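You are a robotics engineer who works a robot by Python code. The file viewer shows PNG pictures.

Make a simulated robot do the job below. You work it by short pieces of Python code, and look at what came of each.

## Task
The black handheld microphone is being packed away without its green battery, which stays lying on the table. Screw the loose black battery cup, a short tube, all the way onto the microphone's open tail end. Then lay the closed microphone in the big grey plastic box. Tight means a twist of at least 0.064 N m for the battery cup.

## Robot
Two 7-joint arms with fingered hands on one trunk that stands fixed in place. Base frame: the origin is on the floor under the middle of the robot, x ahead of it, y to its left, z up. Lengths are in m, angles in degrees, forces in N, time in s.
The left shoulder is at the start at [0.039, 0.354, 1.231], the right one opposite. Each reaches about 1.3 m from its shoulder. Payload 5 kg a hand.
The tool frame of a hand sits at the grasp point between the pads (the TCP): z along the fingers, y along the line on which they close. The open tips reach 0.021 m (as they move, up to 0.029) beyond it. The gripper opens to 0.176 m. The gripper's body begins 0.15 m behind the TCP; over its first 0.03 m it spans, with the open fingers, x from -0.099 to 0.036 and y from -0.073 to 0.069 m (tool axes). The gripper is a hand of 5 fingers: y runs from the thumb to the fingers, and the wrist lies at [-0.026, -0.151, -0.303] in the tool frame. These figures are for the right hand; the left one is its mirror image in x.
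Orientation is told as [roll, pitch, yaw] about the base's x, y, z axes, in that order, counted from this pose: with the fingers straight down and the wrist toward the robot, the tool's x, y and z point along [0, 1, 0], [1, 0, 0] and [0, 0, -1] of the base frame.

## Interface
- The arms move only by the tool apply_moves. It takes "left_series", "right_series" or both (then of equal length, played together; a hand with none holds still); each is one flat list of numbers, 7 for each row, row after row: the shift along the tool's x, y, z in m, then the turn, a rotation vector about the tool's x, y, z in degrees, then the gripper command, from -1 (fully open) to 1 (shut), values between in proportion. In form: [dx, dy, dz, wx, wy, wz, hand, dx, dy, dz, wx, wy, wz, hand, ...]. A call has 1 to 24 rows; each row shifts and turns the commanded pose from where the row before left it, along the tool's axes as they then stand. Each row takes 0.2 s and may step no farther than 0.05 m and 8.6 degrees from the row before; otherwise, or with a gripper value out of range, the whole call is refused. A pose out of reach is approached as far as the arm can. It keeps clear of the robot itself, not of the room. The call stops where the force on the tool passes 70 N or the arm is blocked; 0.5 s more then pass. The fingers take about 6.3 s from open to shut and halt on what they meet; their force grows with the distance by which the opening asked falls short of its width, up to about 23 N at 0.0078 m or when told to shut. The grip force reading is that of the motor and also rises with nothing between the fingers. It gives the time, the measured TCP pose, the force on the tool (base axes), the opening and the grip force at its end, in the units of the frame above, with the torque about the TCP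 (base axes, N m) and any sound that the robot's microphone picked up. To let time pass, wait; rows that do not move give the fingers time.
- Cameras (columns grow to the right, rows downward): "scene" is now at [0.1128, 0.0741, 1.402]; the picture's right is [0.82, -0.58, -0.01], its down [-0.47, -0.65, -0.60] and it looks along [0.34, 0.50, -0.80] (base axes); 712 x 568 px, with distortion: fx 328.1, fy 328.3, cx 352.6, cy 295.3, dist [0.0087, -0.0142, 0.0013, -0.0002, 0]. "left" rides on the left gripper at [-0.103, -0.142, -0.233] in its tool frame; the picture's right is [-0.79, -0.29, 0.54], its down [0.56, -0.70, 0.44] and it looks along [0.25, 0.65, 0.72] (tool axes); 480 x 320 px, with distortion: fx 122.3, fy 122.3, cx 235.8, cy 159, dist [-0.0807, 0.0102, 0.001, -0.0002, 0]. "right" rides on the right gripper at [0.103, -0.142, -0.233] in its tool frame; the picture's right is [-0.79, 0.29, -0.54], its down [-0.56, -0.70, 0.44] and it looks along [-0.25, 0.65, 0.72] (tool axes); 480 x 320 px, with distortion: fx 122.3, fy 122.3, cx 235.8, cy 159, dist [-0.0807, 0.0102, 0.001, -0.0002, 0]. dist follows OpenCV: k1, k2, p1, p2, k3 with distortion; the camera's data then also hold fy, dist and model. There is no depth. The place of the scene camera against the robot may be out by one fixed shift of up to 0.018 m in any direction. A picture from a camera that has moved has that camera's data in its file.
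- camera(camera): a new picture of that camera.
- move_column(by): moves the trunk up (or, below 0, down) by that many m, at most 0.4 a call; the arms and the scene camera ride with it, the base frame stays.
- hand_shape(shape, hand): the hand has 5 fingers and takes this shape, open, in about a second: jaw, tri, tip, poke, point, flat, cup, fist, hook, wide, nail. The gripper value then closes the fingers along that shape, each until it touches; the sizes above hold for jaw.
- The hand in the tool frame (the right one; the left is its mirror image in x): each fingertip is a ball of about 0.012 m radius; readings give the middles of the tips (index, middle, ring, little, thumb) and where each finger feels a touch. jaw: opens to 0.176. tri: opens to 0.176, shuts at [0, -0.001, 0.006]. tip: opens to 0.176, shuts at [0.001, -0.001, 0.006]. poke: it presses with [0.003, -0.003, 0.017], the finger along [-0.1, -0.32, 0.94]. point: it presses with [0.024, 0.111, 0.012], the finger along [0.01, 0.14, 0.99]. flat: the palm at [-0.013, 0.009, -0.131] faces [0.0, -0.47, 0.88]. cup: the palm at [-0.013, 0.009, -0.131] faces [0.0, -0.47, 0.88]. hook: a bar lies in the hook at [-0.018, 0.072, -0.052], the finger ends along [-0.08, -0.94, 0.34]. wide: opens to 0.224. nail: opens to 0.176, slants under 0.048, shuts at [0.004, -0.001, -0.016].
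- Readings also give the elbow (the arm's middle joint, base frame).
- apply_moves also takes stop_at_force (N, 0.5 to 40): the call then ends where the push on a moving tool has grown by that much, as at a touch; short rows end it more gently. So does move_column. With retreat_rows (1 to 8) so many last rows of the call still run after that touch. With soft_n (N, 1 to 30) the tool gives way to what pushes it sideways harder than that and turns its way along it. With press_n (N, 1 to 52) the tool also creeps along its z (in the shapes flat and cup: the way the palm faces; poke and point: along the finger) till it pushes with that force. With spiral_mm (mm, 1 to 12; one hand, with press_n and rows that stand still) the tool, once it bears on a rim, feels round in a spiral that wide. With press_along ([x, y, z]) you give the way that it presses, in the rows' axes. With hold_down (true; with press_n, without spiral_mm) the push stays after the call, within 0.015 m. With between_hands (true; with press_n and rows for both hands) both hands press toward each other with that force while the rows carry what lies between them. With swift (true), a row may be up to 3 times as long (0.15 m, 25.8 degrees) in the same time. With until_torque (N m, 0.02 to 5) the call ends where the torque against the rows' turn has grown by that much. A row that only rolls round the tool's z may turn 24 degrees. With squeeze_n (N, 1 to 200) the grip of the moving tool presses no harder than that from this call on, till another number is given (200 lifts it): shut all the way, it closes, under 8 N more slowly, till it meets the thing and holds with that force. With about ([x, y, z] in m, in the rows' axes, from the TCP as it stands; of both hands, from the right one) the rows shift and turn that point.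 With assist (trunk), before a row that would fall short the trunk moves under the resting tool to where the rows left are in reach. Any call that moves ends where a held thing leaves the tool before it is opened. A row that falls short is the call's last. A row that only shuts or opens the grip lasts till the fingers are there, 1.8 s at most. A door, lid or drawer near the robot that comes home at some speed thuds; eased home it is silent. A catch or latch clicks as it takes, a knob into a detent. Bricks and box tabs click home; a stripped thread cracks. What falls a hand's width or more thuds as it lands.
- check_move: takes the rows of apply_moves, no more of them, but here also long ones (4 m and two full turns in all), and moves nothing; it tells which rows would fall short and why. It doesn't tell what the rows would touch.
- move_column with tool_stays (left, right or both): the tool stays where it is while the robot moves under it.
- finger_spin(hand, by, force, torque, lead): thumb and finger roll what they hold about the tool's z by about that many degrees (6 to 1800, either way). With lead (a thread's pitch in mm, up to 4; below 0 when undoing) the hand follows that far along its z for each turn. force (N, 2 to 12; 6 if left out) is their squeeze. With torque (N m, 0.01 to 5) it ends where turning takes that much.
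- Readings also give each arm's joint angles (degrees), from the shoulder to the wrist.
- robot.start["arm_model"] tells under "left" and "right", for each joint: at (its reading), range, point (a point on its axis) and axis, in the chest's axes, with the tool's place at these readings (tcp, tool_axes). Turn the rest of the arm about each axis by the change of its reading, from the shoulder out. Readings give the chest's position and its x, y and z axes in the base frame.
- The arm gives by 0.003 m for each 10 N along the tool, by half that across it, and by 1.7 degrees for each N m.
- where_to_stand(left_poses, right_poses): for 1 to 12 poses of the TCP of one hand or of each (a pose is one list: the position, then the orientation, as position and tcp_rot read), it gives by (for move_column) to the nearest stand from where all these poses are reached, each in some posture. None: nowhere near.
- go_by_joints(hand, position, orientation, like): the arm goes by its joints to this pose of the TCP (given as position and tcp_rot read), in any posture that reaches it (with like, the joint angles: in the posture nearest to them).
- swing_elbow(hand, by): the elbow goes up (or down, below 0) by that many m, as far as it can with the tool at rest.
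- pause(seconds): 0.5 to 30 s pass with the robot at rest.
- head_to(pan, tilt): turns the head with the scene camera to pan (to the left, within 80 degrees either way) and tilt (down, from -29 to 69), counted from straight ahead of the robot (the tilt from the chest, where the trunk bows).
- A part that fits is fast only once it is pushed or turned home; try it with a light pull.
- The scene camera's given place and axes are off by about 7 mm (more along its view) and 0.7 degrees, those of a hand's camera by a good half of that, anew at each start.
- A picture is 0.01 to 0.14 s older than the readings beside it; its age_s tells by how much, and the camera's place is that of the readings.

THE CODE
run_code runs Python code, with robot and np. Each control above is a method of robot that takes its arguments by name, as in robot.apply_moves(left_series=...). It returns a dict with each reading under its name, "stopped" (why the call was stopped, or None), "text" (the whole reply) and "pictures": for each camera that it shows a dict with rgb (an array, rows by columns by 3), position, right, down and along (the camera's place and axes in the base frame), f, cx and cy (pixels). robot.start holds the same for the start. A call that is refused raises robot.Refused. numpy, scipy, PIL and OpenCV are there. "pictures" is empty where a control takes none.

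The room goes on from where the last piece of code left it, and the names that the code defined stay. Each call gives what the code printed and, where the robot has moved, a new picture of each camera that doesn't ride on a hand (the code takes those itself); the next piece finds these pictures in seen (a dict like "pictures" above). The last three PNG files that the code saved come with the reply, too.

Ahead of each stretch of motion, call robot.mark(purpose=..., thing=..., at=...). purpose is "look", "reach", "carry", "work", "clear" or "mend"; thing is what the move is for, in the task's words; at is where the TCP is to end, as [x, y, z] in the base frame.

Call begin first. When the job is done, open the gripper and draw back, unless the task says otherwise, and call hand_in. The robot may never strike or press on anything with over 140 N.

Request:
begin()

```text
The code runs in /workdir/runs/start0.
t: 0.0
left_position: [0.46, 0.6909, 0.9618]
left_tcp_rot: [0.1, 0.2, 0.1]
left_wrist_force: [0.3, 0.0, 0.5]
left_torque: [0.01, 0.02, 0.02]
left_width: 0.1755
left_finger_force: 0.0
left_shape: jaw
left_fingertips: [[-0.0111, 0.0996, 0.0052], [0.019, 0.1004, 0.0072], [0.048, 0.1014, -0.0005], [0.0754, 0.0978, -0.0316], [0.0006, -0.1007, 0.0042]]
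left_joint angles: [-16.6, 51.4, 55.6, 134.2, 70.1, -97.0, 10.2]
left_elbow: [-0.0452, 0.7653, 0.9561]
right_position: [0.6592, 0.0561, 0.9507]
right_tcp_rot: [0.1, 0.1, 0.0]
right_wrist_force: [0.1, 0.3, 0.3]
right_torque: [-0.06, -0.03, 0.01]
right_width: 0.1756
right_finger_force: 0.0
right_shape: jaw
right_fingertips: [[0.0107, 0.1001, 0.0064], [-0.0188, 0.0995, 0.0074], [-0.0482, 0.1006, -0.0004], [-0.0754, 0.098, -0.0324], [0.0, -0.1011, 0.004]]
right_joint angles: [92.4, 12.6, -84.6, 112.6, -127.7, 100.3, -85.4]
right_elbow: [0.5313, -0.4259, 1.2167]
trunk travel left (down, up): [-0.39, 0.411]
chest position: [0.0369, -0.0009, 1.2308]
chest axes: [[0.996, -0.0003, -0.0895], [0.0003, 1.0, -0.0002], [0.0895, 0.0001, 0.996]]
head pan, tilt: [54.7, 52.3]
at 0 s; pictures: scene
```

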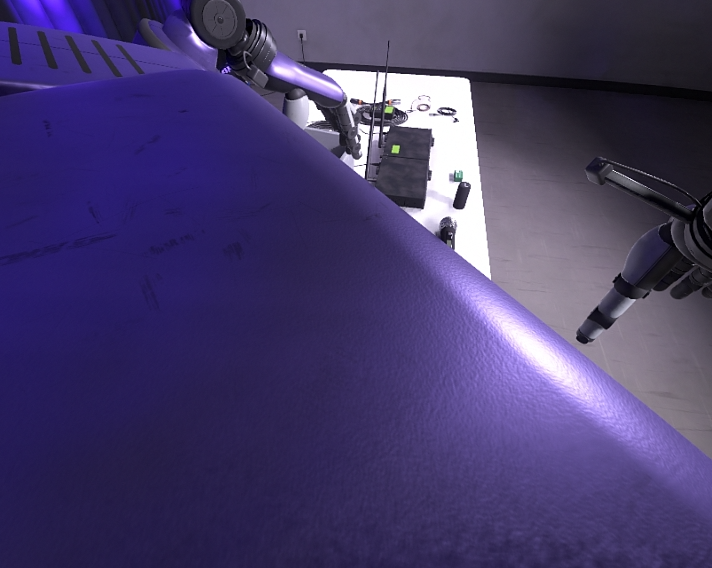

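```python
from PIL import Image
import cv2, json
def save(p,name,scale=1,crop=None):
    im=Image.fromarray(np.asarray(p['rgb']).astype(np.uint8))
    if crop: im=im.crop(crop)
    im=im.resize((int(im.width*scale),int(im.height*scale)),Image.LANCZOS)
    im.save(name)
print({k:v for k,v in robot.start.items() if k not in('pictures','text')})
P={}
for c in ['scene','left','right']:
    r=robot.camera(camera=c)
    P[c]=r['pictures'][c]
    print({k:v for k,v in P[c].items() if k!='rgb'})
save(P['scene'],'s.png',4,(290,40,520,290))
save(P['left'],'l.png',2.5)
save(P['right'],'r.png',2.5)
```

```text
{'stopped': None, 't': 0.0, 'left_position': [0.46, 0.6909, 0.9618], 'left_tcp_rot': [0.1, 0.2, 0.1], 'left_wrist_force': [0.3, 0.0, 0.5], 'left_torque': [0.01, 0.02, 0.02], 'left_width': 0.1755, 'left_finger_force': 0.0, 'left_shape': 'jaw', 'left_fingertips': [[-0.0111, 0.0996, 0.0052], [0.019, 0.1004, 0.0072], [0.048, 0.1014, -0.0005], [0.0754, 0.0978, -0.0316], [0.0006, -0.1007, 0.0042]], 'left_joint angles': [-16.6, 51.4, 55.6, 134.2, 70.1, -97.0, 10.2], 'left_elbow': [-0.0452, 0.7653, 0.9561], 'right_position': [0.6592, 0.0561, 0.9507], 'right_tcp_rot': [0.1, 0.1, 0.0], 'right_wrist_force': [0.1, 0.3, 0.3], 'right_torque': [-0.06, -0.03, 0.01], 'right_width': 0.1756, 'right_finger_force': 0.0, 'right_shape': 'jaw', 'right_fingertips': [[0.0107, 0.1001, 0.0064], [-0.0188, 0.0995, 0.0074], [-0.0482, 0.1006, -0.0004], [-0.0754, 0.098, -0.0324], [0.0, -0.1011, 0.004]], 'right_joint angles': [92.4, 12.6, -84.6, 112.6, -127.7, 100.3, -85.4], 'right_elbow': [0.5313, -0.4259, 1.2167], 'trunk travel left (down, up)': [-0.39, 0.411], 'chest position': [0.0369, -0.0009, 1.2308], 'chest axes': [[0.996, -0.0003, -0.0895], [0.0003, 1.0, -0.0002], [0.0895, 0.0001, 0.996]], 'head pan,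 tilt': [54.7, 52.3], 'arm_model': {'left': {'at': [-16.62, 51.37, 55.63, 134.24, 70.14, -97.02, 10.18], 'range': [[-66.0, 170.0], [-23.0, 147.0], [-147.0, 147.0], [2.0, 144.0], [-164.0, 164.0], [-115.0, 115.0], [-172.0, 172.0]], 'point': [[0.0025, 0.2682, -0.0006], [0.0025, 0.3539, -0.0006], [-0.0229, 0.4709, -0.0905], [-0.0559, 0.7629, -0.2832], [0.0514, 0.7707, -0.1759], [0.25, 0.7156, 0.0601], [0.2874, 0.7157, 0.0198]], 'axis': [[0.0, -1.0, -0.0002], [0.9622, 0.0001, -0.2724], [0.17, -0.7813, 0.6005], [0.674, -0.3523, -0.6493], [-0.6336, 0.1761, -0.7533], [-0.1281, -0.9842, -0.1222], [-0.6797, -0.0026, 0.7334]], 'slides': [False, False, False, False, False, False, False], 'tcp': [0.4307, 0.6902, -0.2257], 'tool_axes': [[-0.0015, 1.0, 0.0022], [0.9948, 0.0012, 0.1015], [0.1015, 0.0023, -0.9948]]}, 'right': {'at': [92.39, 12.61, -84.6, 112.58, -127.7, 100.26, -85.41], 'range': [[-66.0, 170.0], [-23.0, 147.0], [-147.0, 147.0], [2.0, 144.0], [-164.0, 164.0], [-115.0, 115.0], [-172.0, 172.0]], 'point': [[0.0025, -0.2686, -0.0007], [0.0025, -0.3543, -0.0007], [0.1485, -0.387, 0.0075], [0.4967, -0.4276, 0.0304], [0.5064, -0.2767, 0.0452], [0.4504, 0.0307, 0.0693], [0.4879, 0.0307, 0.0291]], 'axis': [[0.0, -1.0, -0.0002], [0.0559, 0.0002, -0.9984], [0.9743, -0.2183, 0.0545], [-0.0762, -0.0919, 0.9928], [-0.1787, 0.9809, 0.0771], [-0.7296, -0.0795, -0.6793], [0.6814, 0.0001, -0.7319]], 'slides': [False, False, False, False, False, False, False], 'tcp': [0.6317, 0.057, -0.216], 'tool_axes': [[0.0002, 1.0, 0.0004], [0.9946, -0.0003, 0.1037], [0.1037, 0.0004, -0.9946]]}}}
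{'position': array([0.1128, 0.0741, 1.402 ]), 'right': array([ 0.8156, -0.5786, -0.0115]), 'down': array([-0.4667, -0.6458, -0.6043]), 'along': array([ 0.3422,  0.4982, -0.7967]), 'f': 328.1, 'cx': 352.6, 'cy': 295.3, 'fy': 328.3, 'dist': array([ 0.0087, -0.0142,  0.0013, -0.0002,  0.    ]), 'model': 'radial', 'age_s': 0.028}
{'position': array([0.3183, 0.5866, 1.1937]), 'right': array([-0.2884, -0.7899, -0.5413]), 'down': array([-0.7037,  0.5582, -0.4396]), 'along': array([ 0.6493,  0.254 , -0.7168]), 'f': 122.3, 'cx': 235.8, 'cy': 159.0, 'fy': 122.3, 'dist': array([-0.0807,  0.0102,  0.001 , -0.0002,  0.    ]), 'model': 'radial', 'age_s': 0.046}
{'position': array([0.517 , 0.1607, 1.1842]), 'right': array([ 0.2857, -0.7914,  0.5403]), 'down': array([-0.7024, -0.5565, -0.4437]), 'along': array([ 0.652 , -0.2528, -0.715 ]), 'f': 122.3, 'cx': 235.8, 'cy': 159.0, 'fy': 122.3, 'dist': array([-0.0807,  0.0102,  0.001 , -0.0002,  0.    ]), 'model': 'radial', 'age_s': 0.036}
at 0 s; pictures: s.png, l.png, r.png
```

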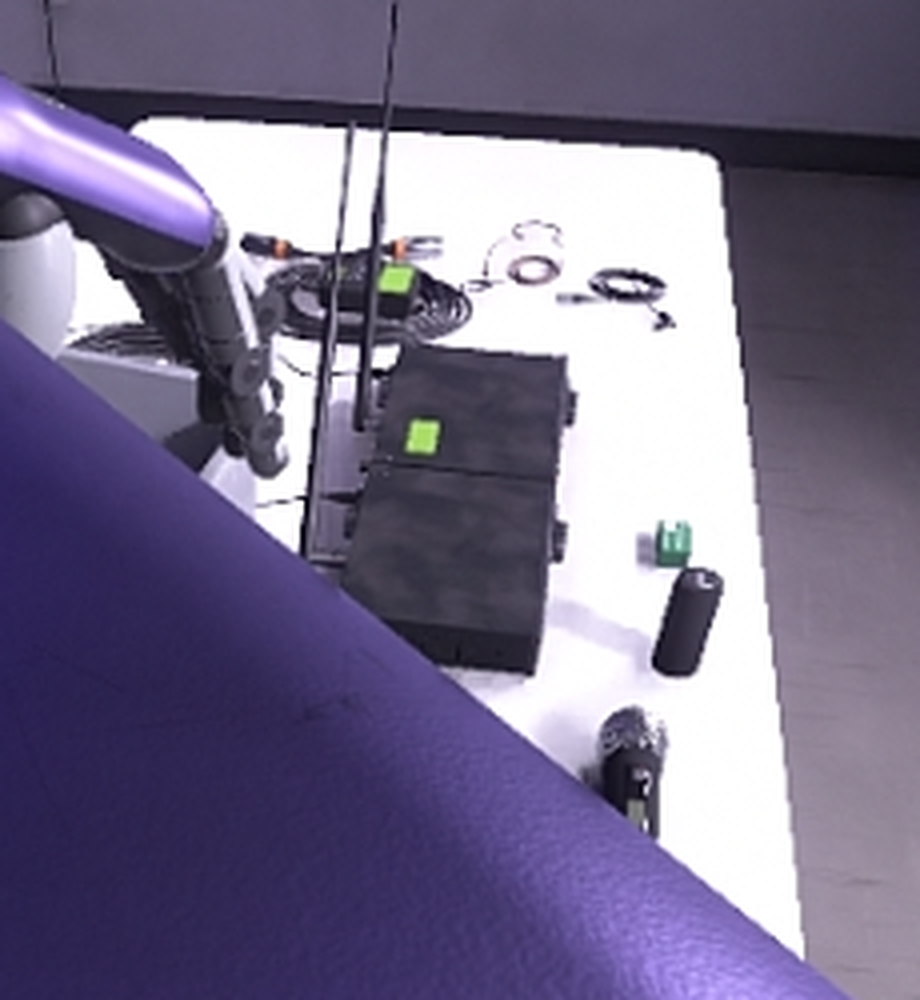

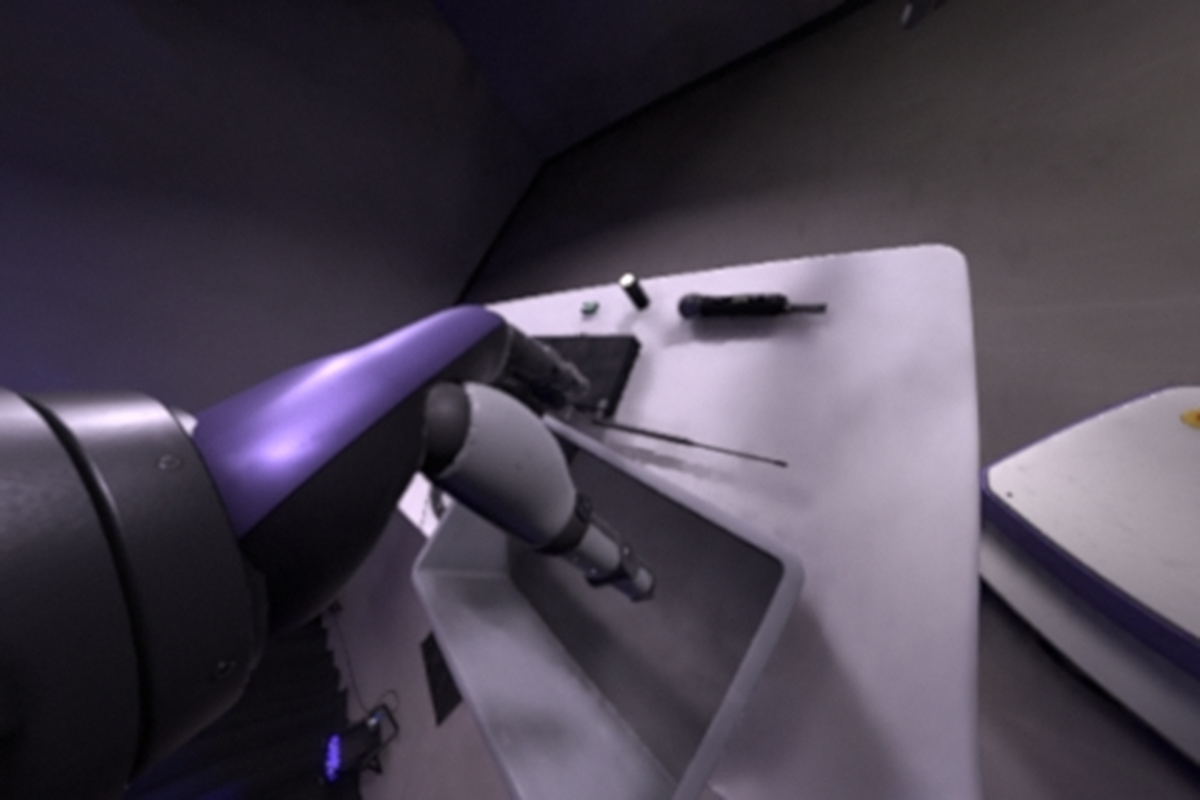

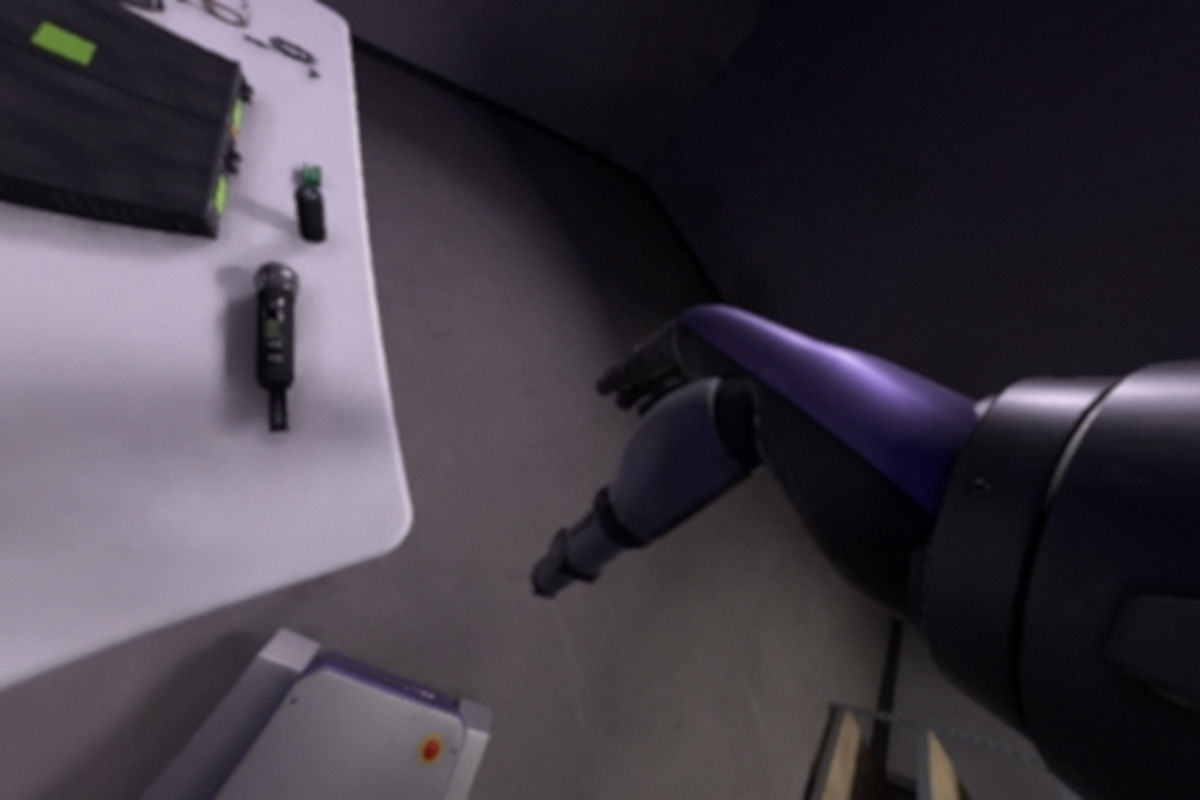

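```python
from scipy.spatial.transform import Rotation as Rot
np.set_printoptions(precision=4,suppress=True,linewidth=160)
def KD(p): return np.array([[p['f'],0,p['cx']],[0,p.get('fy',p['f']),p['cy']],[0,0,1.]]),np.array(p['dist'],float)
def Rc(p):
    M=np.array([p['right'],p['down'],p['along']],float).T
    u,s,vt=np.linalg.svd(M); return u@vt
def ray(p,u,v):
    K,D=KD(p)
    n=cv2.undistortPointsIter(np.array([[[u,v]]],float),K,D,None,None,(cv2.TERM_CRITERIA_COUNT|cv2.TERM_CRITERIA_EPS,200,1e-9))[0,0]
    d=Rc(p)@np.array([n[0],n[1],1.]); return np.array(p['position'],float),d/np.linalg.norm(d)
def proj(p,X):
    K,D=KD(p); X=np.atleast_2d(np.array(X,float)); c=(X-p['position'])@Rc(p)
    return cv2.projectPoints(c,np.zeros(3),np.zeros(3),K,D)[0][:,0]
def onz(p,u,v,z):
    o,d=ray(p,u,v); return o+d*(z-o[2])/d[2]
def tri(obs):
    A=np.zeros((3,3));b=np.zeros(3);rs=[ray(*o) for o in obs]
    for o,d in rs:
        M=np.eye(3)-np.outer(d,d);A+=M;b+=M@o
    X=np.linalg.solve(A,b)
    return X,[round(float(np.linalg.norm(np.cross(X-o,d))),4) for o,d in rs]
def avg(c,n=8):
    ps=[robot.camera(camera=c)['pictures'][c] for i in range(n)]
    p=dict(ps[-1]); p['rgb']=np.mean([np.asarray(q['rgb'],float) for q in ps],0); return p
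from PIL import ImageDraw
def zoom(p,name,crop,scale,gamma=1.0,grid=10,pts=None):
    a=np.asarray(p['rgb'],float)/255
    a=(a**gamma*255).clip(0,255)
    x0,y0,x1,y1=crop
    a=cv2.resize(a[y0:y1,x0:x1].astype(np.float32),None,fx=scale,fy=scale,interpolation=cv2.INTER_CUBIC).clip(0,255).astype(np.uint8)
    im=Image.fromarray(a);d=ImageDraw.Draw(im)
    if grid:
        for x in range(-(-x0//grid)*grid,x1,grid):
            X=(x-x0+.5)*scale;d.line([X,0,X,8],fill=(255,255,0));d.text((X+2,8),str(x),fill=(255,60,60))
        for y in range(-(-y0//grid)*grid,y1,grid):
            Y=(y-y0+.5)*scale;d.line([0,Y,8,Y],fill=(255,255,0));d.text((10,Y-5),str(y),fill=(255,60,60))
    if pts is not None:
        for u,v in pts:
            X=(u-x0+.5)*scale;Y=(v-y0+.5)*scale;d.ellipse([X-1.5,Y-1.5,X+1.5,Y+1.5],fill=(0,255,0))
    im.save(name)
P0={c:avg(c) for c in ['scene','left','right']}
zoom(P0['scene'],'s.png',(420,160,500,260),10,0.7)
zoom(P0['left'],'l.png',(220,95,340,145),10,0.7)
zoom(P0['right'],'r.png',(80,55,160,185),8,0.7)
```

```text
at 0 s; pictures: s.png, l.png, r.png
```

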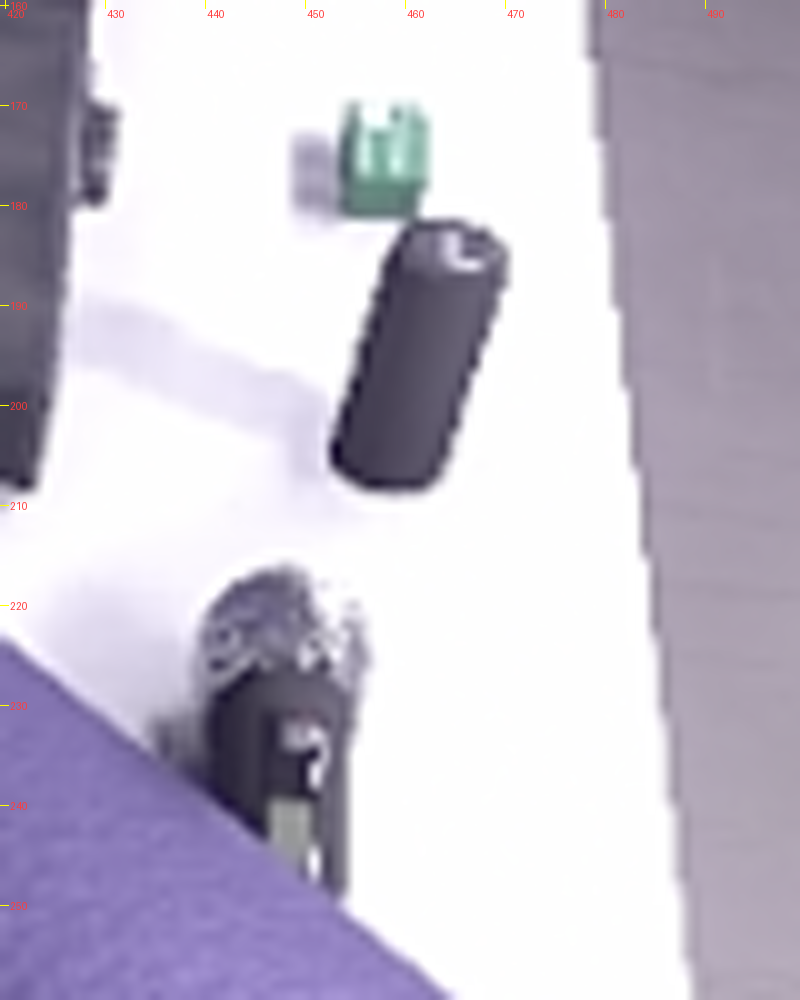

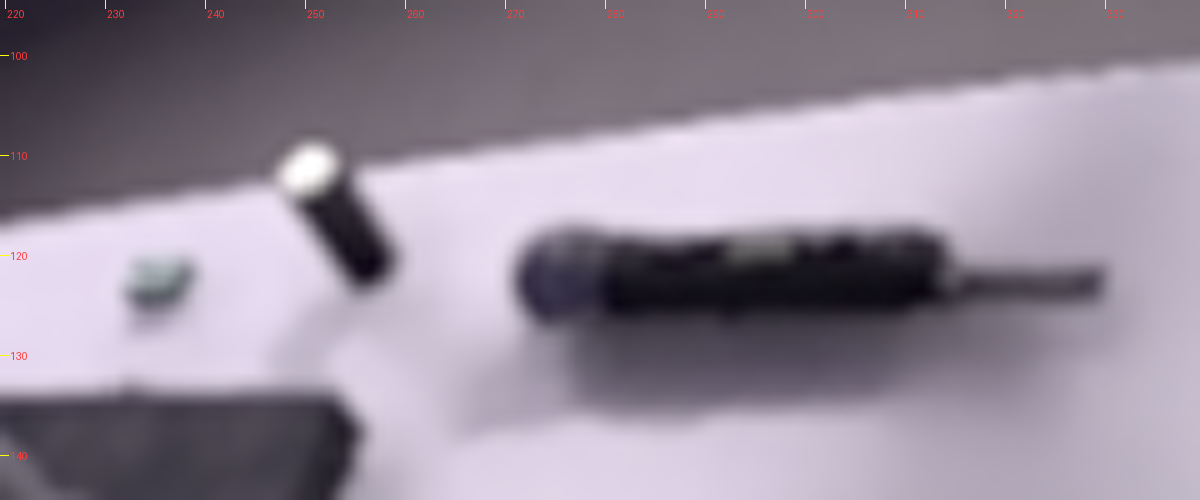

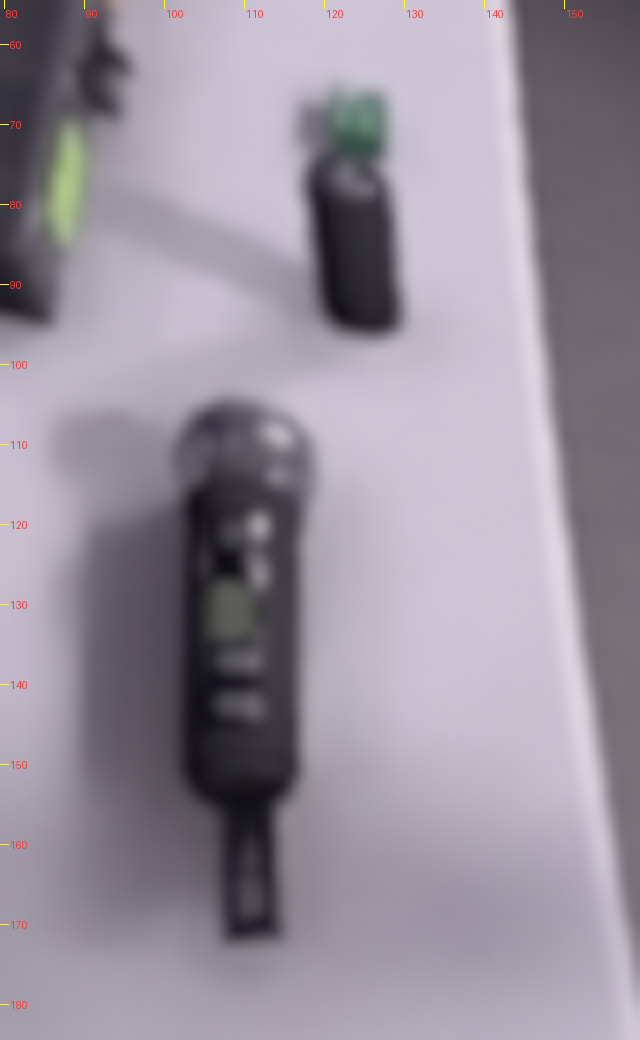

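```python
S,L,R_=P0['scene'],P0['left'],P0['right']
print('cuptop',tri([(S,464.6,184.5),(L,250.3,111.3),(R_,123,76.5)]), tri([(L,250.3,111.3),(R_,123,76.5)]))
print('cupbot',tri([(S,458,205.3),(L,256,120.5),(R_,124.6,93.5)]), tri([(L,256,120.5),(R_,124.6,93.5)]))
print('batt',tri([(S,457.5,175),(L,235.5,122.5),(R_,124,70)]))
print('head',tri([(S,447.5,224.5),(L,276.3,122),(R_,110,112)]),tri([(L,276.3,122),(R_,110,112)]))
print('tail',tri([(L,329.5,122.7),(R_,111,171)]))
print('bodyend',tri([(L,313.5,121.7),(R_,109.7,151.5)]))
print('lcd',tri([(L,295.3,119),(R_,108.3,130.7),(S,448.3,243.5)]))
zoom(L,'l.png',(140,80,420,320),4,0.7,20)
zoom(R_,'r.png',(0,0,240,320),3,0.7,20)
zoom(S,'s.png',(180,0,520,300),3,1,20)
```

```text
cuptop (array([0.857 , 0.553 , 0.8277]), [0.0166, 0.0038, 0.0134]) (array([0.8673, 0.5479, 0.8177]), [0.002, 0.002])
cupbot (array([0.8561, 0.5531, 0.7561]), [0.0165, 0.0036, 0.0145]) (array([0.8674, 0.5483, 0.7448]), [0.004, 0.004])
batt (array([0.9576, 0.656 , 0.7625]), [0.0194, 0.0043, 0.0156])
head (array([0.737 , 0.4901, 0.7813]), [0.0166, 0.0041, 0.0138]) (array([0.7457, 0.4841, 0.7686]), [0.0004, 0.0004])
tail (array([0.5979, 0.3413, 0.75  ]), [0.0017, 0.0017])
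bodyend (array([0.6373, 0.3803, 0.7615]), [0.0032, 0.0032])
lcd (array([0.6763, 0.4311, 0.7916]), [0.0035, 0.0125, 0.0146])
at 0 s; pictures: l.png, r.png, s.png
```

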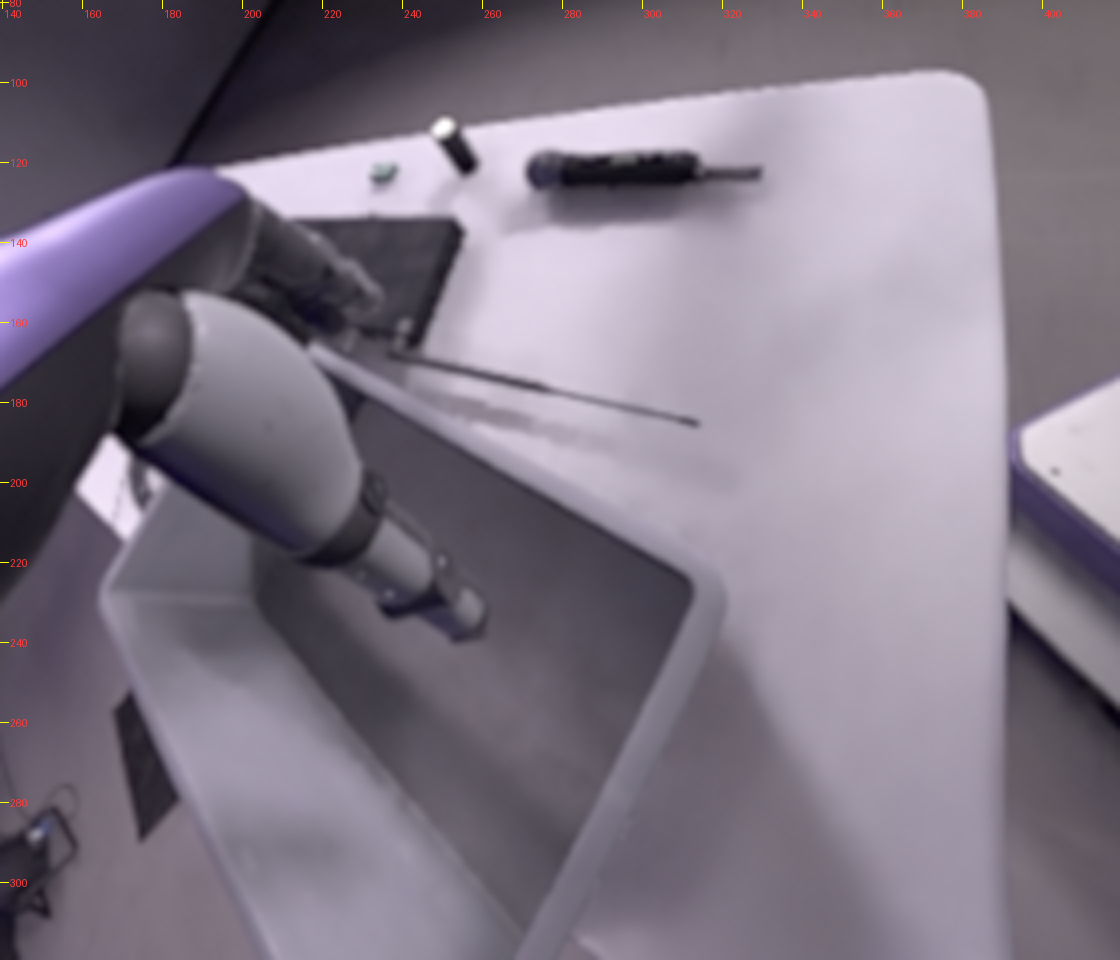

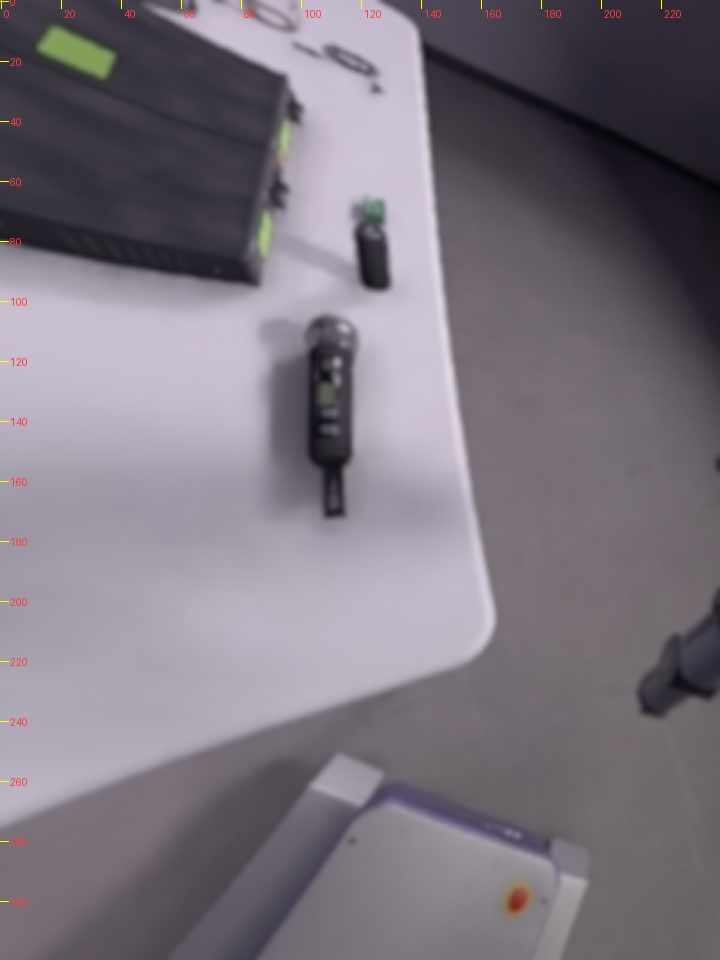

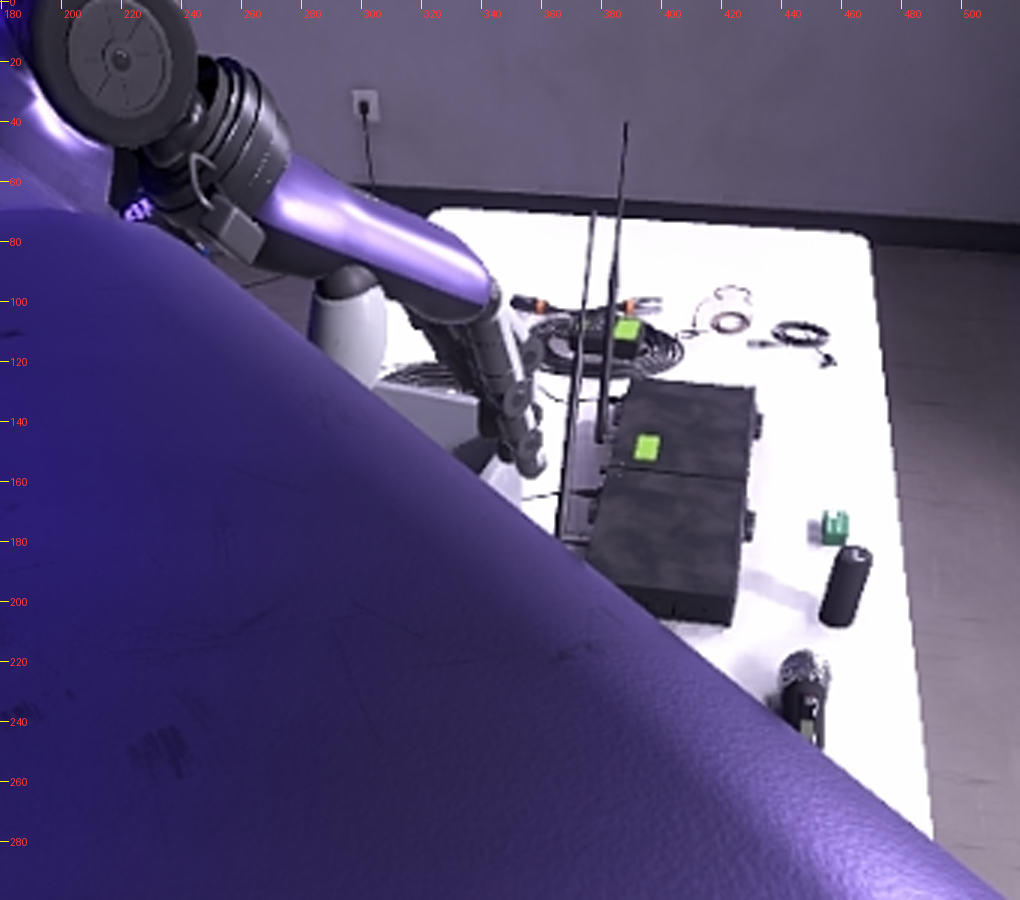

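```python
print('ant1 tip',tri([(S,377.8,70.5),(L,314,185.5)]))
print('ant1 base',tri([(S,366,179),(L,237,168)]))
def ortho(p,z,x0,x1,y0,y1,res=0.002,gamma=.7):
    xs=np.arange(x1,x0,-res);ys=np.arange(y1,y0,-res)
    X,Y=np.meshgrid(xs,ys,indexing='ij')
    W=np.stack([X.ravel(),Y.ravel(),np.full(X.size,z)],1)
    uv=proj(p,W).astype(np.float32)
    c=(W-p['position'])@Rc(p); uv[c[:,2]<0.3*np.linalg.norm(c,axis=1)]=-10
    a=(np.asarray(p['rgb'],np.float32)/255)**gamma*255
    o=cv2.remap(a,uv[:,0].reshape(X.shape),uv[:,1].reshape(X.shape),cv2.INTER_CUBIC)
    im=Image.fromarray(o.clip(0,255).astype(np.uint8));d=ImageDraw.Draw(im)
    st=0.1 if x1-x0>0.5 else 0.02
    for x in np.arange(np.ceil(x0/st)*st,x1,st):
        d.line([0,(x1-x)/res,im.width,(x1-x)/res],fill=(0,160,160));d.text((2,(x1-x)/res),'x%.2f'%x,fill=(255,0,0))
    for y in np.arange(np.ceil(y0/st)*st,y1,st):
        d.line([(y1-y)/res,0,(y1-y)/res,im.height],fill=(0,160,160));d.text(((y1-y)/res,2),'y%.2f'%y,fill=(255,0,0))
    return im
for n,p in [('s',S),('l',L),('r',R_)]:
    ortho(p,0.74,-0.1,1.3,0,1.4,0.0015).save(n+'.png')
for z in (0.88,0.9,0.92):
    print(z,[onz(L,u,v,z) for u,v in [(319,222),(165,228),(217,166),(276,319)]], onz(S,338,131,z),onz(S,306,126,z))
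```

```text
ant1 tip (array([0.3886, 0.5407, 1.1992]), [0.0823, 0.0823])
ant1 base (array([0.5917, 0.712 , 0.8673]), [0.0128, 0.0128])
0.88 [array([0.3314, 0.5838, 0.88  ]), array([0.5155, 1.1038, 0.88  ]), array([0.6295, 0.7808, 0.88  ]), array([0.2155, 0.744 , 0.88  ])] [0.6835 0.9702 0.88  ] [0.6175 1.061  0.88  ]
0.9 [array([0.3306, 0.584 , 0.9   ]), array([0.503 , 1.0708, 0.9   ]), array([0.6097, 0.7684, 0.9   ]), array([0.222 , 0.7339, 0.9   ])] [0.6617 0.9359 0.9   ] [0.5982 1.0232 0.9   ]
0.92 [array([0.3298, 0.5842, 0.92  ]), array([0.4904, 1.0378, 0.92  ]), array([0.5898, 0.756 , 0.92  ]), array([0.2286, 0.7239, 0.92  ])] [0.6398 0.9016 0.92  ] [0.5789 0.9854 0.92  ]
at 0 s; pictures: s.png, l.png, r.png
```

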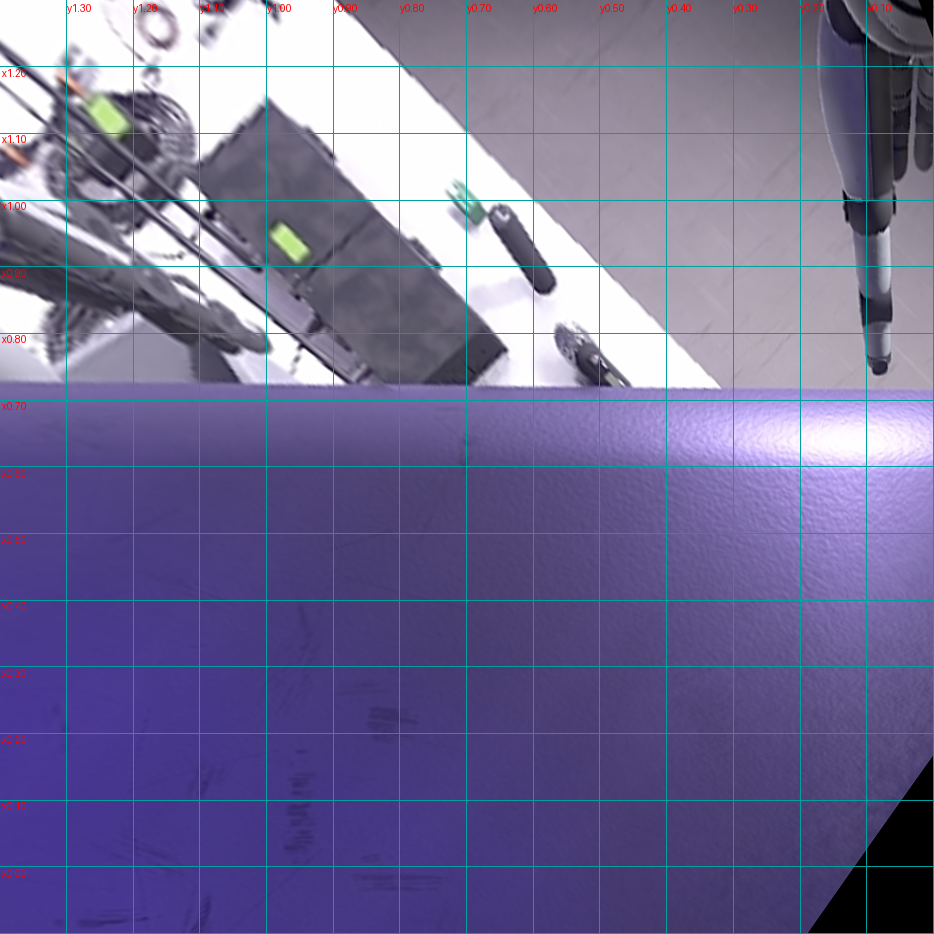

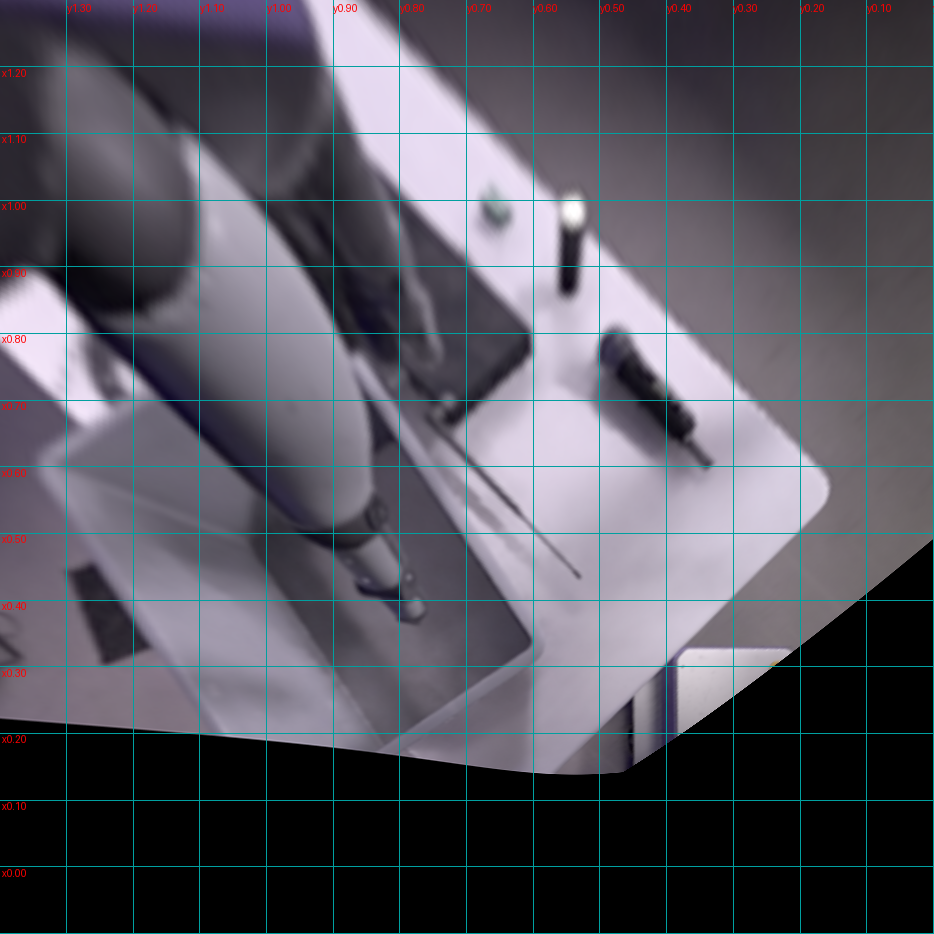

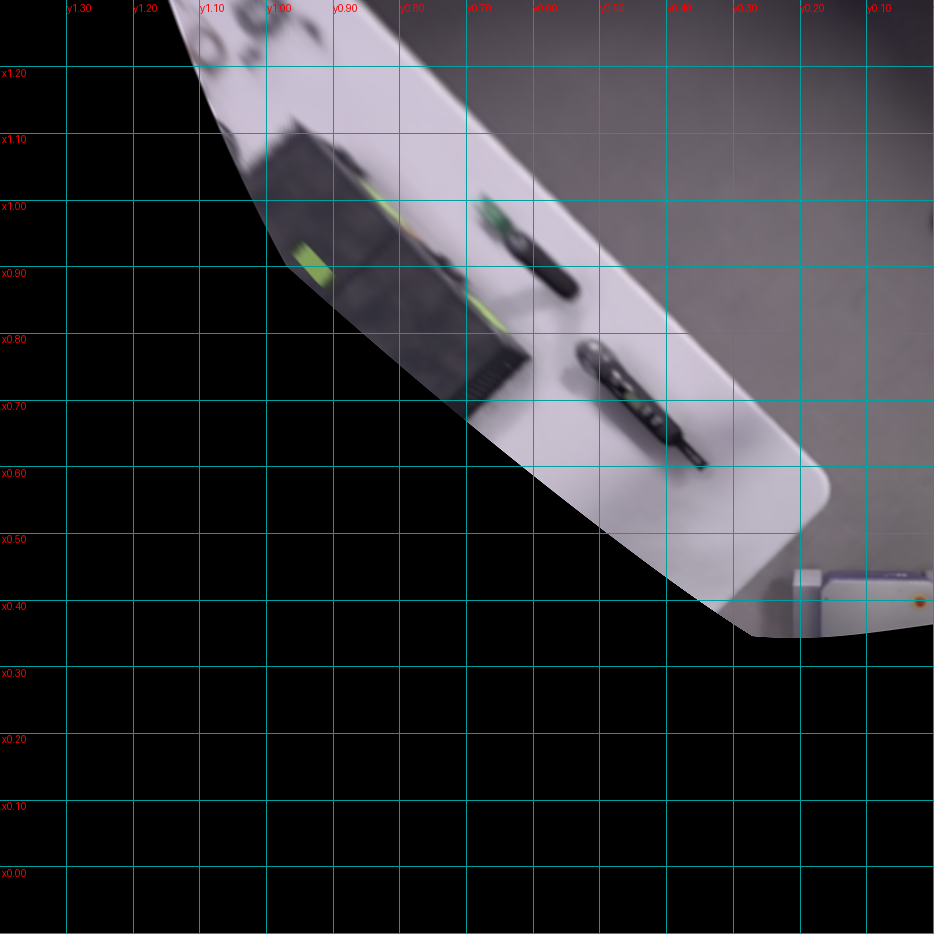

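```python
R0=np.array([[0,1,0],[1,0,0],[0,0,-1.]]).T
def RfromE(e): return Rot.from_euler('xyz',e,degrees=True).as_matrix()@R0
def EfromR(R): return Rot.from_matrix(R@R0.T).as_euler('xyz',degrees=True)
for yaw in (30,45,60):
  for pitch in (0,-15,-30,-45,-60):
    try:
        r=robot.where_to_stand(right_poses=[[0.867,0.548,0.80,0,pitch,yaw]])
        print(yaw,pitch,r['text'])
    except Exception as e: print(yaw,pitch,e)
for yaw in (-46,134):
    for h in ('left','right'):
        r=robot.where_to_stand(**{h+'_poses':[[0.69,0.43,0.765,0,0,yaw]]}); print(h,yaw,r['text'])
```

```text
30 0 by: None
30 -15 by: None
30 -30 by: None
30 -45 by: None
30 -60 by: None
45 0 by: None
45 -15 by: None
45 -30 by: None
45 -45 by: None
45 -60 by: None
60 0 by: None
60 -15 by: None
60 -30 by: None
60 -45 by: -0.3
60 -60 by: -0.3
left -46 by: 0.0
right -46 by: None
left 134 by: 0.0
right 134 by: None
at 0 s; pictures: scene
```

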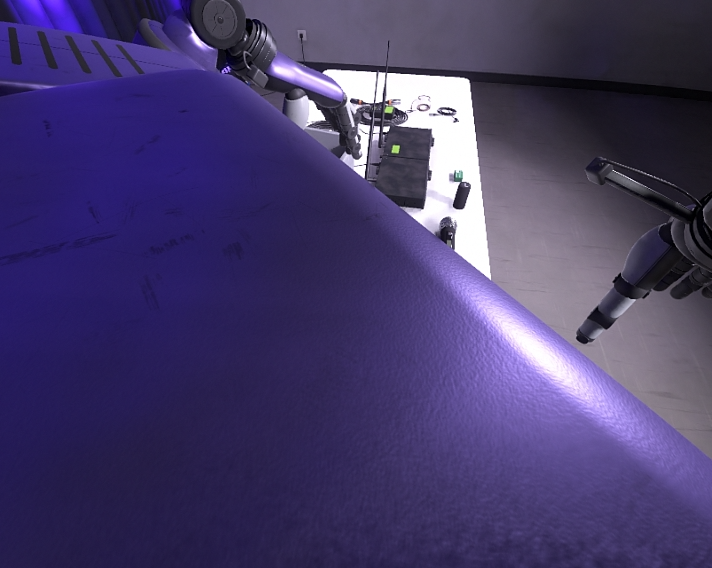

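```python
from scipy.spatial.transform import Slerp, RotationSpline
from scipy.interpolate import PchipInterpolator, CubicSpline
st=dict(robot.start)
grip={'left':-1.0,'right':-1.0}
def upd(r):
    for k,v in r.items():
        if k not in('pictures',): st[k]=v
    return r
def pose(h): return np.array(st[h+'_position'],float),RfromE(st[h+'_tcp_rot'])
def g_of(w): return float(np.clip(1-2*w/0.176,-1,1))
def path(p0,Ra,wps,n,ease=True,ts=None):
    # wps: list of (pos,R); smooth path through them, n rows
    ps=[np.array(p0)]+[np.array(w[0],float) for w in wps]; Rs=[Ra]+[w[1] for w in wps]
    if ts is None:
        d=[max(np.linalg.norm(ps[i+1]-ps[i])/0.05,np.degrees(Rot.from_matrix(Rs[i].T@Rs[i+1]).magnitude())/8.6,1e-6) for i in range(len(wps))]
        ts=np.r_[0,np.cumsum(d)]/np.sum(d)
    ts=np.array(ts,float);ts[-1]=1
    f=PchipInterpolator(ts,np.array(ps)); sl=Slerp(ts,Rot.from_matrix(np.array(Rs)))
    if ease:
        k=np.arange(n)+.5; v=np.minimum(1,np.minimum(k,n-k)/max(1,min(3,n/3))); s=np.cumsum(v)/v.sum()
    else: s=np.arange(1,n+1)/n
    s=np.clip(s,0,1)
    return [(f(t),sl(t).as_matrix()) for t in s]
def rows_of(p0,Ra,pp,gs):
    rows=[];p,R=p0,Ra
    if np.isscalar(gs): gs=[gs]*len(pp)
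    for (q,Q),g in zip(pp,gs):
        rows.append(list(R.T@(q-p))+list(Rot.from_matrix(R.T@Q).as_rotvec(degrees=True))+[g]);p,R=q,Q
    return np.array(rows,float)
def plan(h,wps,n,g=None,start=None,**k):
    p0,Ra=start if start is not None else pose(h)
    rows=rows_of(p0,Ra,path(p0,Ra,wps,n,**k),grip[h] if g is None else g)
    m=(np.linalg.norm(rows[:,:3],axis=1).max(),np.linalg.norm(rows[:,3:6],axis=1).max())
    if m[0]>0.05 or m[1]>8.6: print('ROWS TOO LONG',m)
    return rows
def show(r,hs=('left','right')):
    print('t',r.get('t'),'stopped',r.get('stopped'))
    for h in hs:
        print({k.replace(h+'_',''):v for k,v in r.items() if k.startswith(h)})
    ex={k:v for k,v in r.items() if not k.startswith(('left','right')) and k not in('t','stopped','text','pictures','chest axes','trunk travel left (down, up)','head pan, tilt')}
    print(ex)
def go(left=None,right=None,**k):
    a={}
    if left is not None: a['left_series']=[float(x) for x in np.ravel(left)]
    if right is not None: a['right_series']=[float(x) for x in np.ravel(right)]
    r=upd(robot.apply_moves(**a,**k))
    if left is not None: grip['left']=float(np.ravel(left)[-1])
    if right is not None: grip['right']=float(np.ravel(right)[-1])
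    show(r,[h for h,x in(('left',left),('right',right)) if x is not None]); return r
def chk(left=None,right=None):
    a={}
    if left is not None: a['left_series']=[float(x) for x in np.ravel(left)]
    if right is not None: a['right_series']=[float(x) for x in np.ravel(right)]
    print(robot.check_move(**a)['text'])
AM=robot.start['arm_model']
def fk(h,q):
    m=AM[h];T=np.eye(4);pts=[];ax=[]
    for i in range(7):
        a=np.array(m['axis'][i]);a=a/np.linalg.norm(a);p=np.array(m['point'][i])
        pts.append(T[:3,:3]@p+T[:3,3]);ax.append(T[:3,:3]@a)
        Ri=Rot.from_rotvec(a*np.radians(q[i]-m['at'][i])).as_matrix()
        Ti=np.eye(4);Ti[:3,:3]=Ri;Ti[:3,3]=p-Ri@p;T=T@Ti
    C=np.array(st['chest axes']).T;c=np.array(st['chest position'])
    return c+C@(T[:3,:3]@np.array(m['tcp'])+T[:3,3]),C@T[:3,:3]@np.array(m['tool_axes']).T,[c+C@p for p in pts],[C@a for a in ax]
def ikstep(h,q,p,R,it=30):
    q=np.array(q,float);rg=np.array(AM[h]['range'])
    for i in range(it):
        x,Q,pts,ax=fk(h,q)
        e=np.r_[p-x,Rot.from_matrix(R@Q.T).as_rotvec()*0.3]
        if np.linalg.norm(e)<1e-4:break
        J=np.array([np.r_[np.cross(a,x-o),a*0.3] for o,a in zip(pts,ax)]).T
        q=np.clip(q+np.degrees(J.T@np.linalg.solve(J@J.T+1e-4*np.eye(6),e)),rg[:,0],rg[:,1])
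    return q,np.linalg.norm(e),pts[3]
def sim(h,q,pp,every=4):
    for i,(p,R) in enumerate(pp):
        q,e,el=ikstep(h,q,p,R)
        if i%every==every-1 or i==len(pp)-1: print(i,p.round(3),q.round(0),round(e,4),'elbow',el.round(3))
    return q
print(fk('left',st['left_joint angles'])[0],fk('left',st['left_joint angles'])[2][3])
p0,Ra=pose('left')
wps=[([0.62,0.58,0.97],RfromE([0,0,-8])),([0.85,0.545,0.89],RfromE([0,0,-15]))]
q=sim('left',st['left_joint angles'],path(p0,Ra,wps,14))
chk(left=plan('left',wps,14))
q=sim('left',q,path(*wps[-1],[([0.58,0.25,0.81],RfromE([0,0,-40]))],12))
q=sim('left',q,path([0.58,0.25,0.81],RfromE([0,0,-40]),[([0.70,0.44,0.765],RfromE([0,0,-46]))],8))
def Rup(phi):
    z=np.array([np.cos(np.radians(phi)),np.sin(np.radians(phi)),0]);x=np.array([0,0,-1.]);return np.array([x,np.cross(z,x),z]).T
q=sim('left',q,path([0.70,0.44,0.765],RfromE([0,0,-46]),[([0.70,0.42,0.86],RfromE([0,0,-46])),([0.68,0.12,0.92],Rup(-70))],20))
```

```text
[0.4462 0.6895 0.9674] [-0.0437  0.7621  0.9537]
3 [0.54  0.621 0.969] [ -9.  65.  35. 131.  69. -87.  21.] 0.0 elbow [0.026 0.814 1.036]
7 [0.678 0.566 0.963] [ 31.  66.  -8. 117.  65. -83.  20.] 0.0001 elbow [0.166 0.806 1.06 ]
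11 [0.824 0.546 0.904] [ 47.  51. -22.  97.  58. -80.   7.] 0.0 elbow [0.283 0.732 1.012]
13 [0.85  0.545 0.89 ] [ 48.  49. -24.  92.  57. -79.   4.] 0.0001 elbow [0.301 0.718 1.009]
every row is in reach
left fingertips at the last pose, as now bent (base frame): [[0.941, 0.508, 0.885], [0.949, 0.537, 0.884], [0.957, 0.565, 0.891], [0.961, 0.592, 0.923], [0.75, 0.571, 0.887]]
3 [0.775 0.463 0.868] [ 41.  51. -23. 106.  58. -79.   8.] 0.0 elbow [0.263 0.729 0.987]
7 [0.655 0.332 0.832] [ 33.  50. -27. 124.  56. -79.  13.] 0.0 elbow [0.23  0.725 0.954]
11 [0.58 0.25 0.81] [ 31.  47. -32. 132.  51. -81.  16.] 0.0001 elbow [0.226 0.704 0.926]
3 [0.64  0.345 0.788] [ 29.  53. -27. 121.  62. -71.  -0.] 0.0 elbow [0.2   0.743 0.96 ]
7 [0.7   0.44  0.765] [ 31.  55. -25. 106.  73. -68. -18.] 0.0001 elbow [0.201 0.754 0.978]
3 [0.7   0.418 0.862] [ 38.  55. -24. 110.  75. -75. -12.] 0.0 elbow [0.232 0.755 1.001]
7 [0.698 0.363 0.892] [ 27.  54. -14. 110.  85. -64.   2.] 0.0 elbow [0.191 0.749 0.964]
11 [0.693 0.288 0.91 ] [ 14.  47.  -7. 115.  85. -49.  20.] 0.0 elbow [0.134 0.714 0.896]
15 [0.686 0.192 0.919] [  3.  31.  -6. 122.  68. -34.  44.] 0.0 elbow [0.067 0.607 0.8  ]
19 [0.68 0.12 0.92] [ -3.  13.  -8. 124.  52. -30.  55.] 0.0 elbow [0.011 0.456 0.741]
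at 0 s; pictures: scene
```

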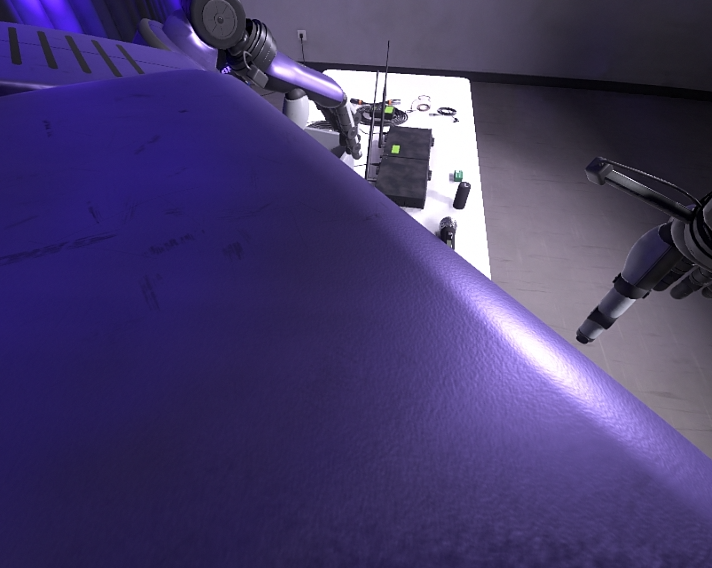

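```python
robot.mark(purpose='reach',thing='battery cup',at=[0.867,0.548,0.80])
r=upd(robot.move_column(by=0.18));show(r);print(r['chest axes'])
P1={c:avg(c) for c in ['scene','left','right']}
zoom(P1['left'],'l.png',(140,60,420,320),4,0.7,20)
zoom(P1['right'],'r.png',(0,0,240,320),3,0.7,20)
```

```text
t 2.7 stopped None
{'position': [0.4587, 0.6918, 1.1399], 'tcp_rot': [0.1, 0.2, 0.1], 'wrist_force': [0.5, -0.6, -0.3], 'torque': [-0.02, 0.04, 0.02], 'width': 0.1755, 'finger_force': 0.0, 'shape': 'jaw', 'fingertips': [[-0.0111, 0.0996, 0.0052], [0.019, 0.1004, 0.0072], [0.048, 0.1014, -0.0005], [0.0754, 0.0978, -0.0316], [0.0006, -0.1007, 0.0042]], 'joint angles': [-14.1, 49.9, 51.5, 133.2, 67.5, -100.1, 9.1], 'elbow': [-0.0283, 0.7533, 1.1187]}
{'position': [0.6616, 0.0557, 1.1288], 'tcp_rot': [0.1, 0.2, 0.0], 'wrist_force': [0.4, 0.3, 0.1], 'torque': [-0.02, 0.08, -0.02], 'width': 0.1756, 'finger_force': 0.0, 'shape': 'jaw', 'fingertips': [[0.0107, 0.1001, 0.0064], [-0.0188, 0.0995, 0.0074], [-0.0482, 0.1006, -0.0004], [-0.0754, 0.098, -0.0324], [0.0, -0.1011, 0.004]], 'joint angles': [98.9, 12.9, -94.6, 111.1, -121.0, 90.2, -80.7], 'elbow': [0.5127, -0.4309, 1.48]}
{'chest position': [0.0243, 0.0009, 1.4113]}
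[[0.9996, -0.0002, -0.028], [0.0002, 1.0, -0.0003], [0.028, 0.0003, 0.9996]]
at 3 s; pictures: scene, l.png, r.png
```

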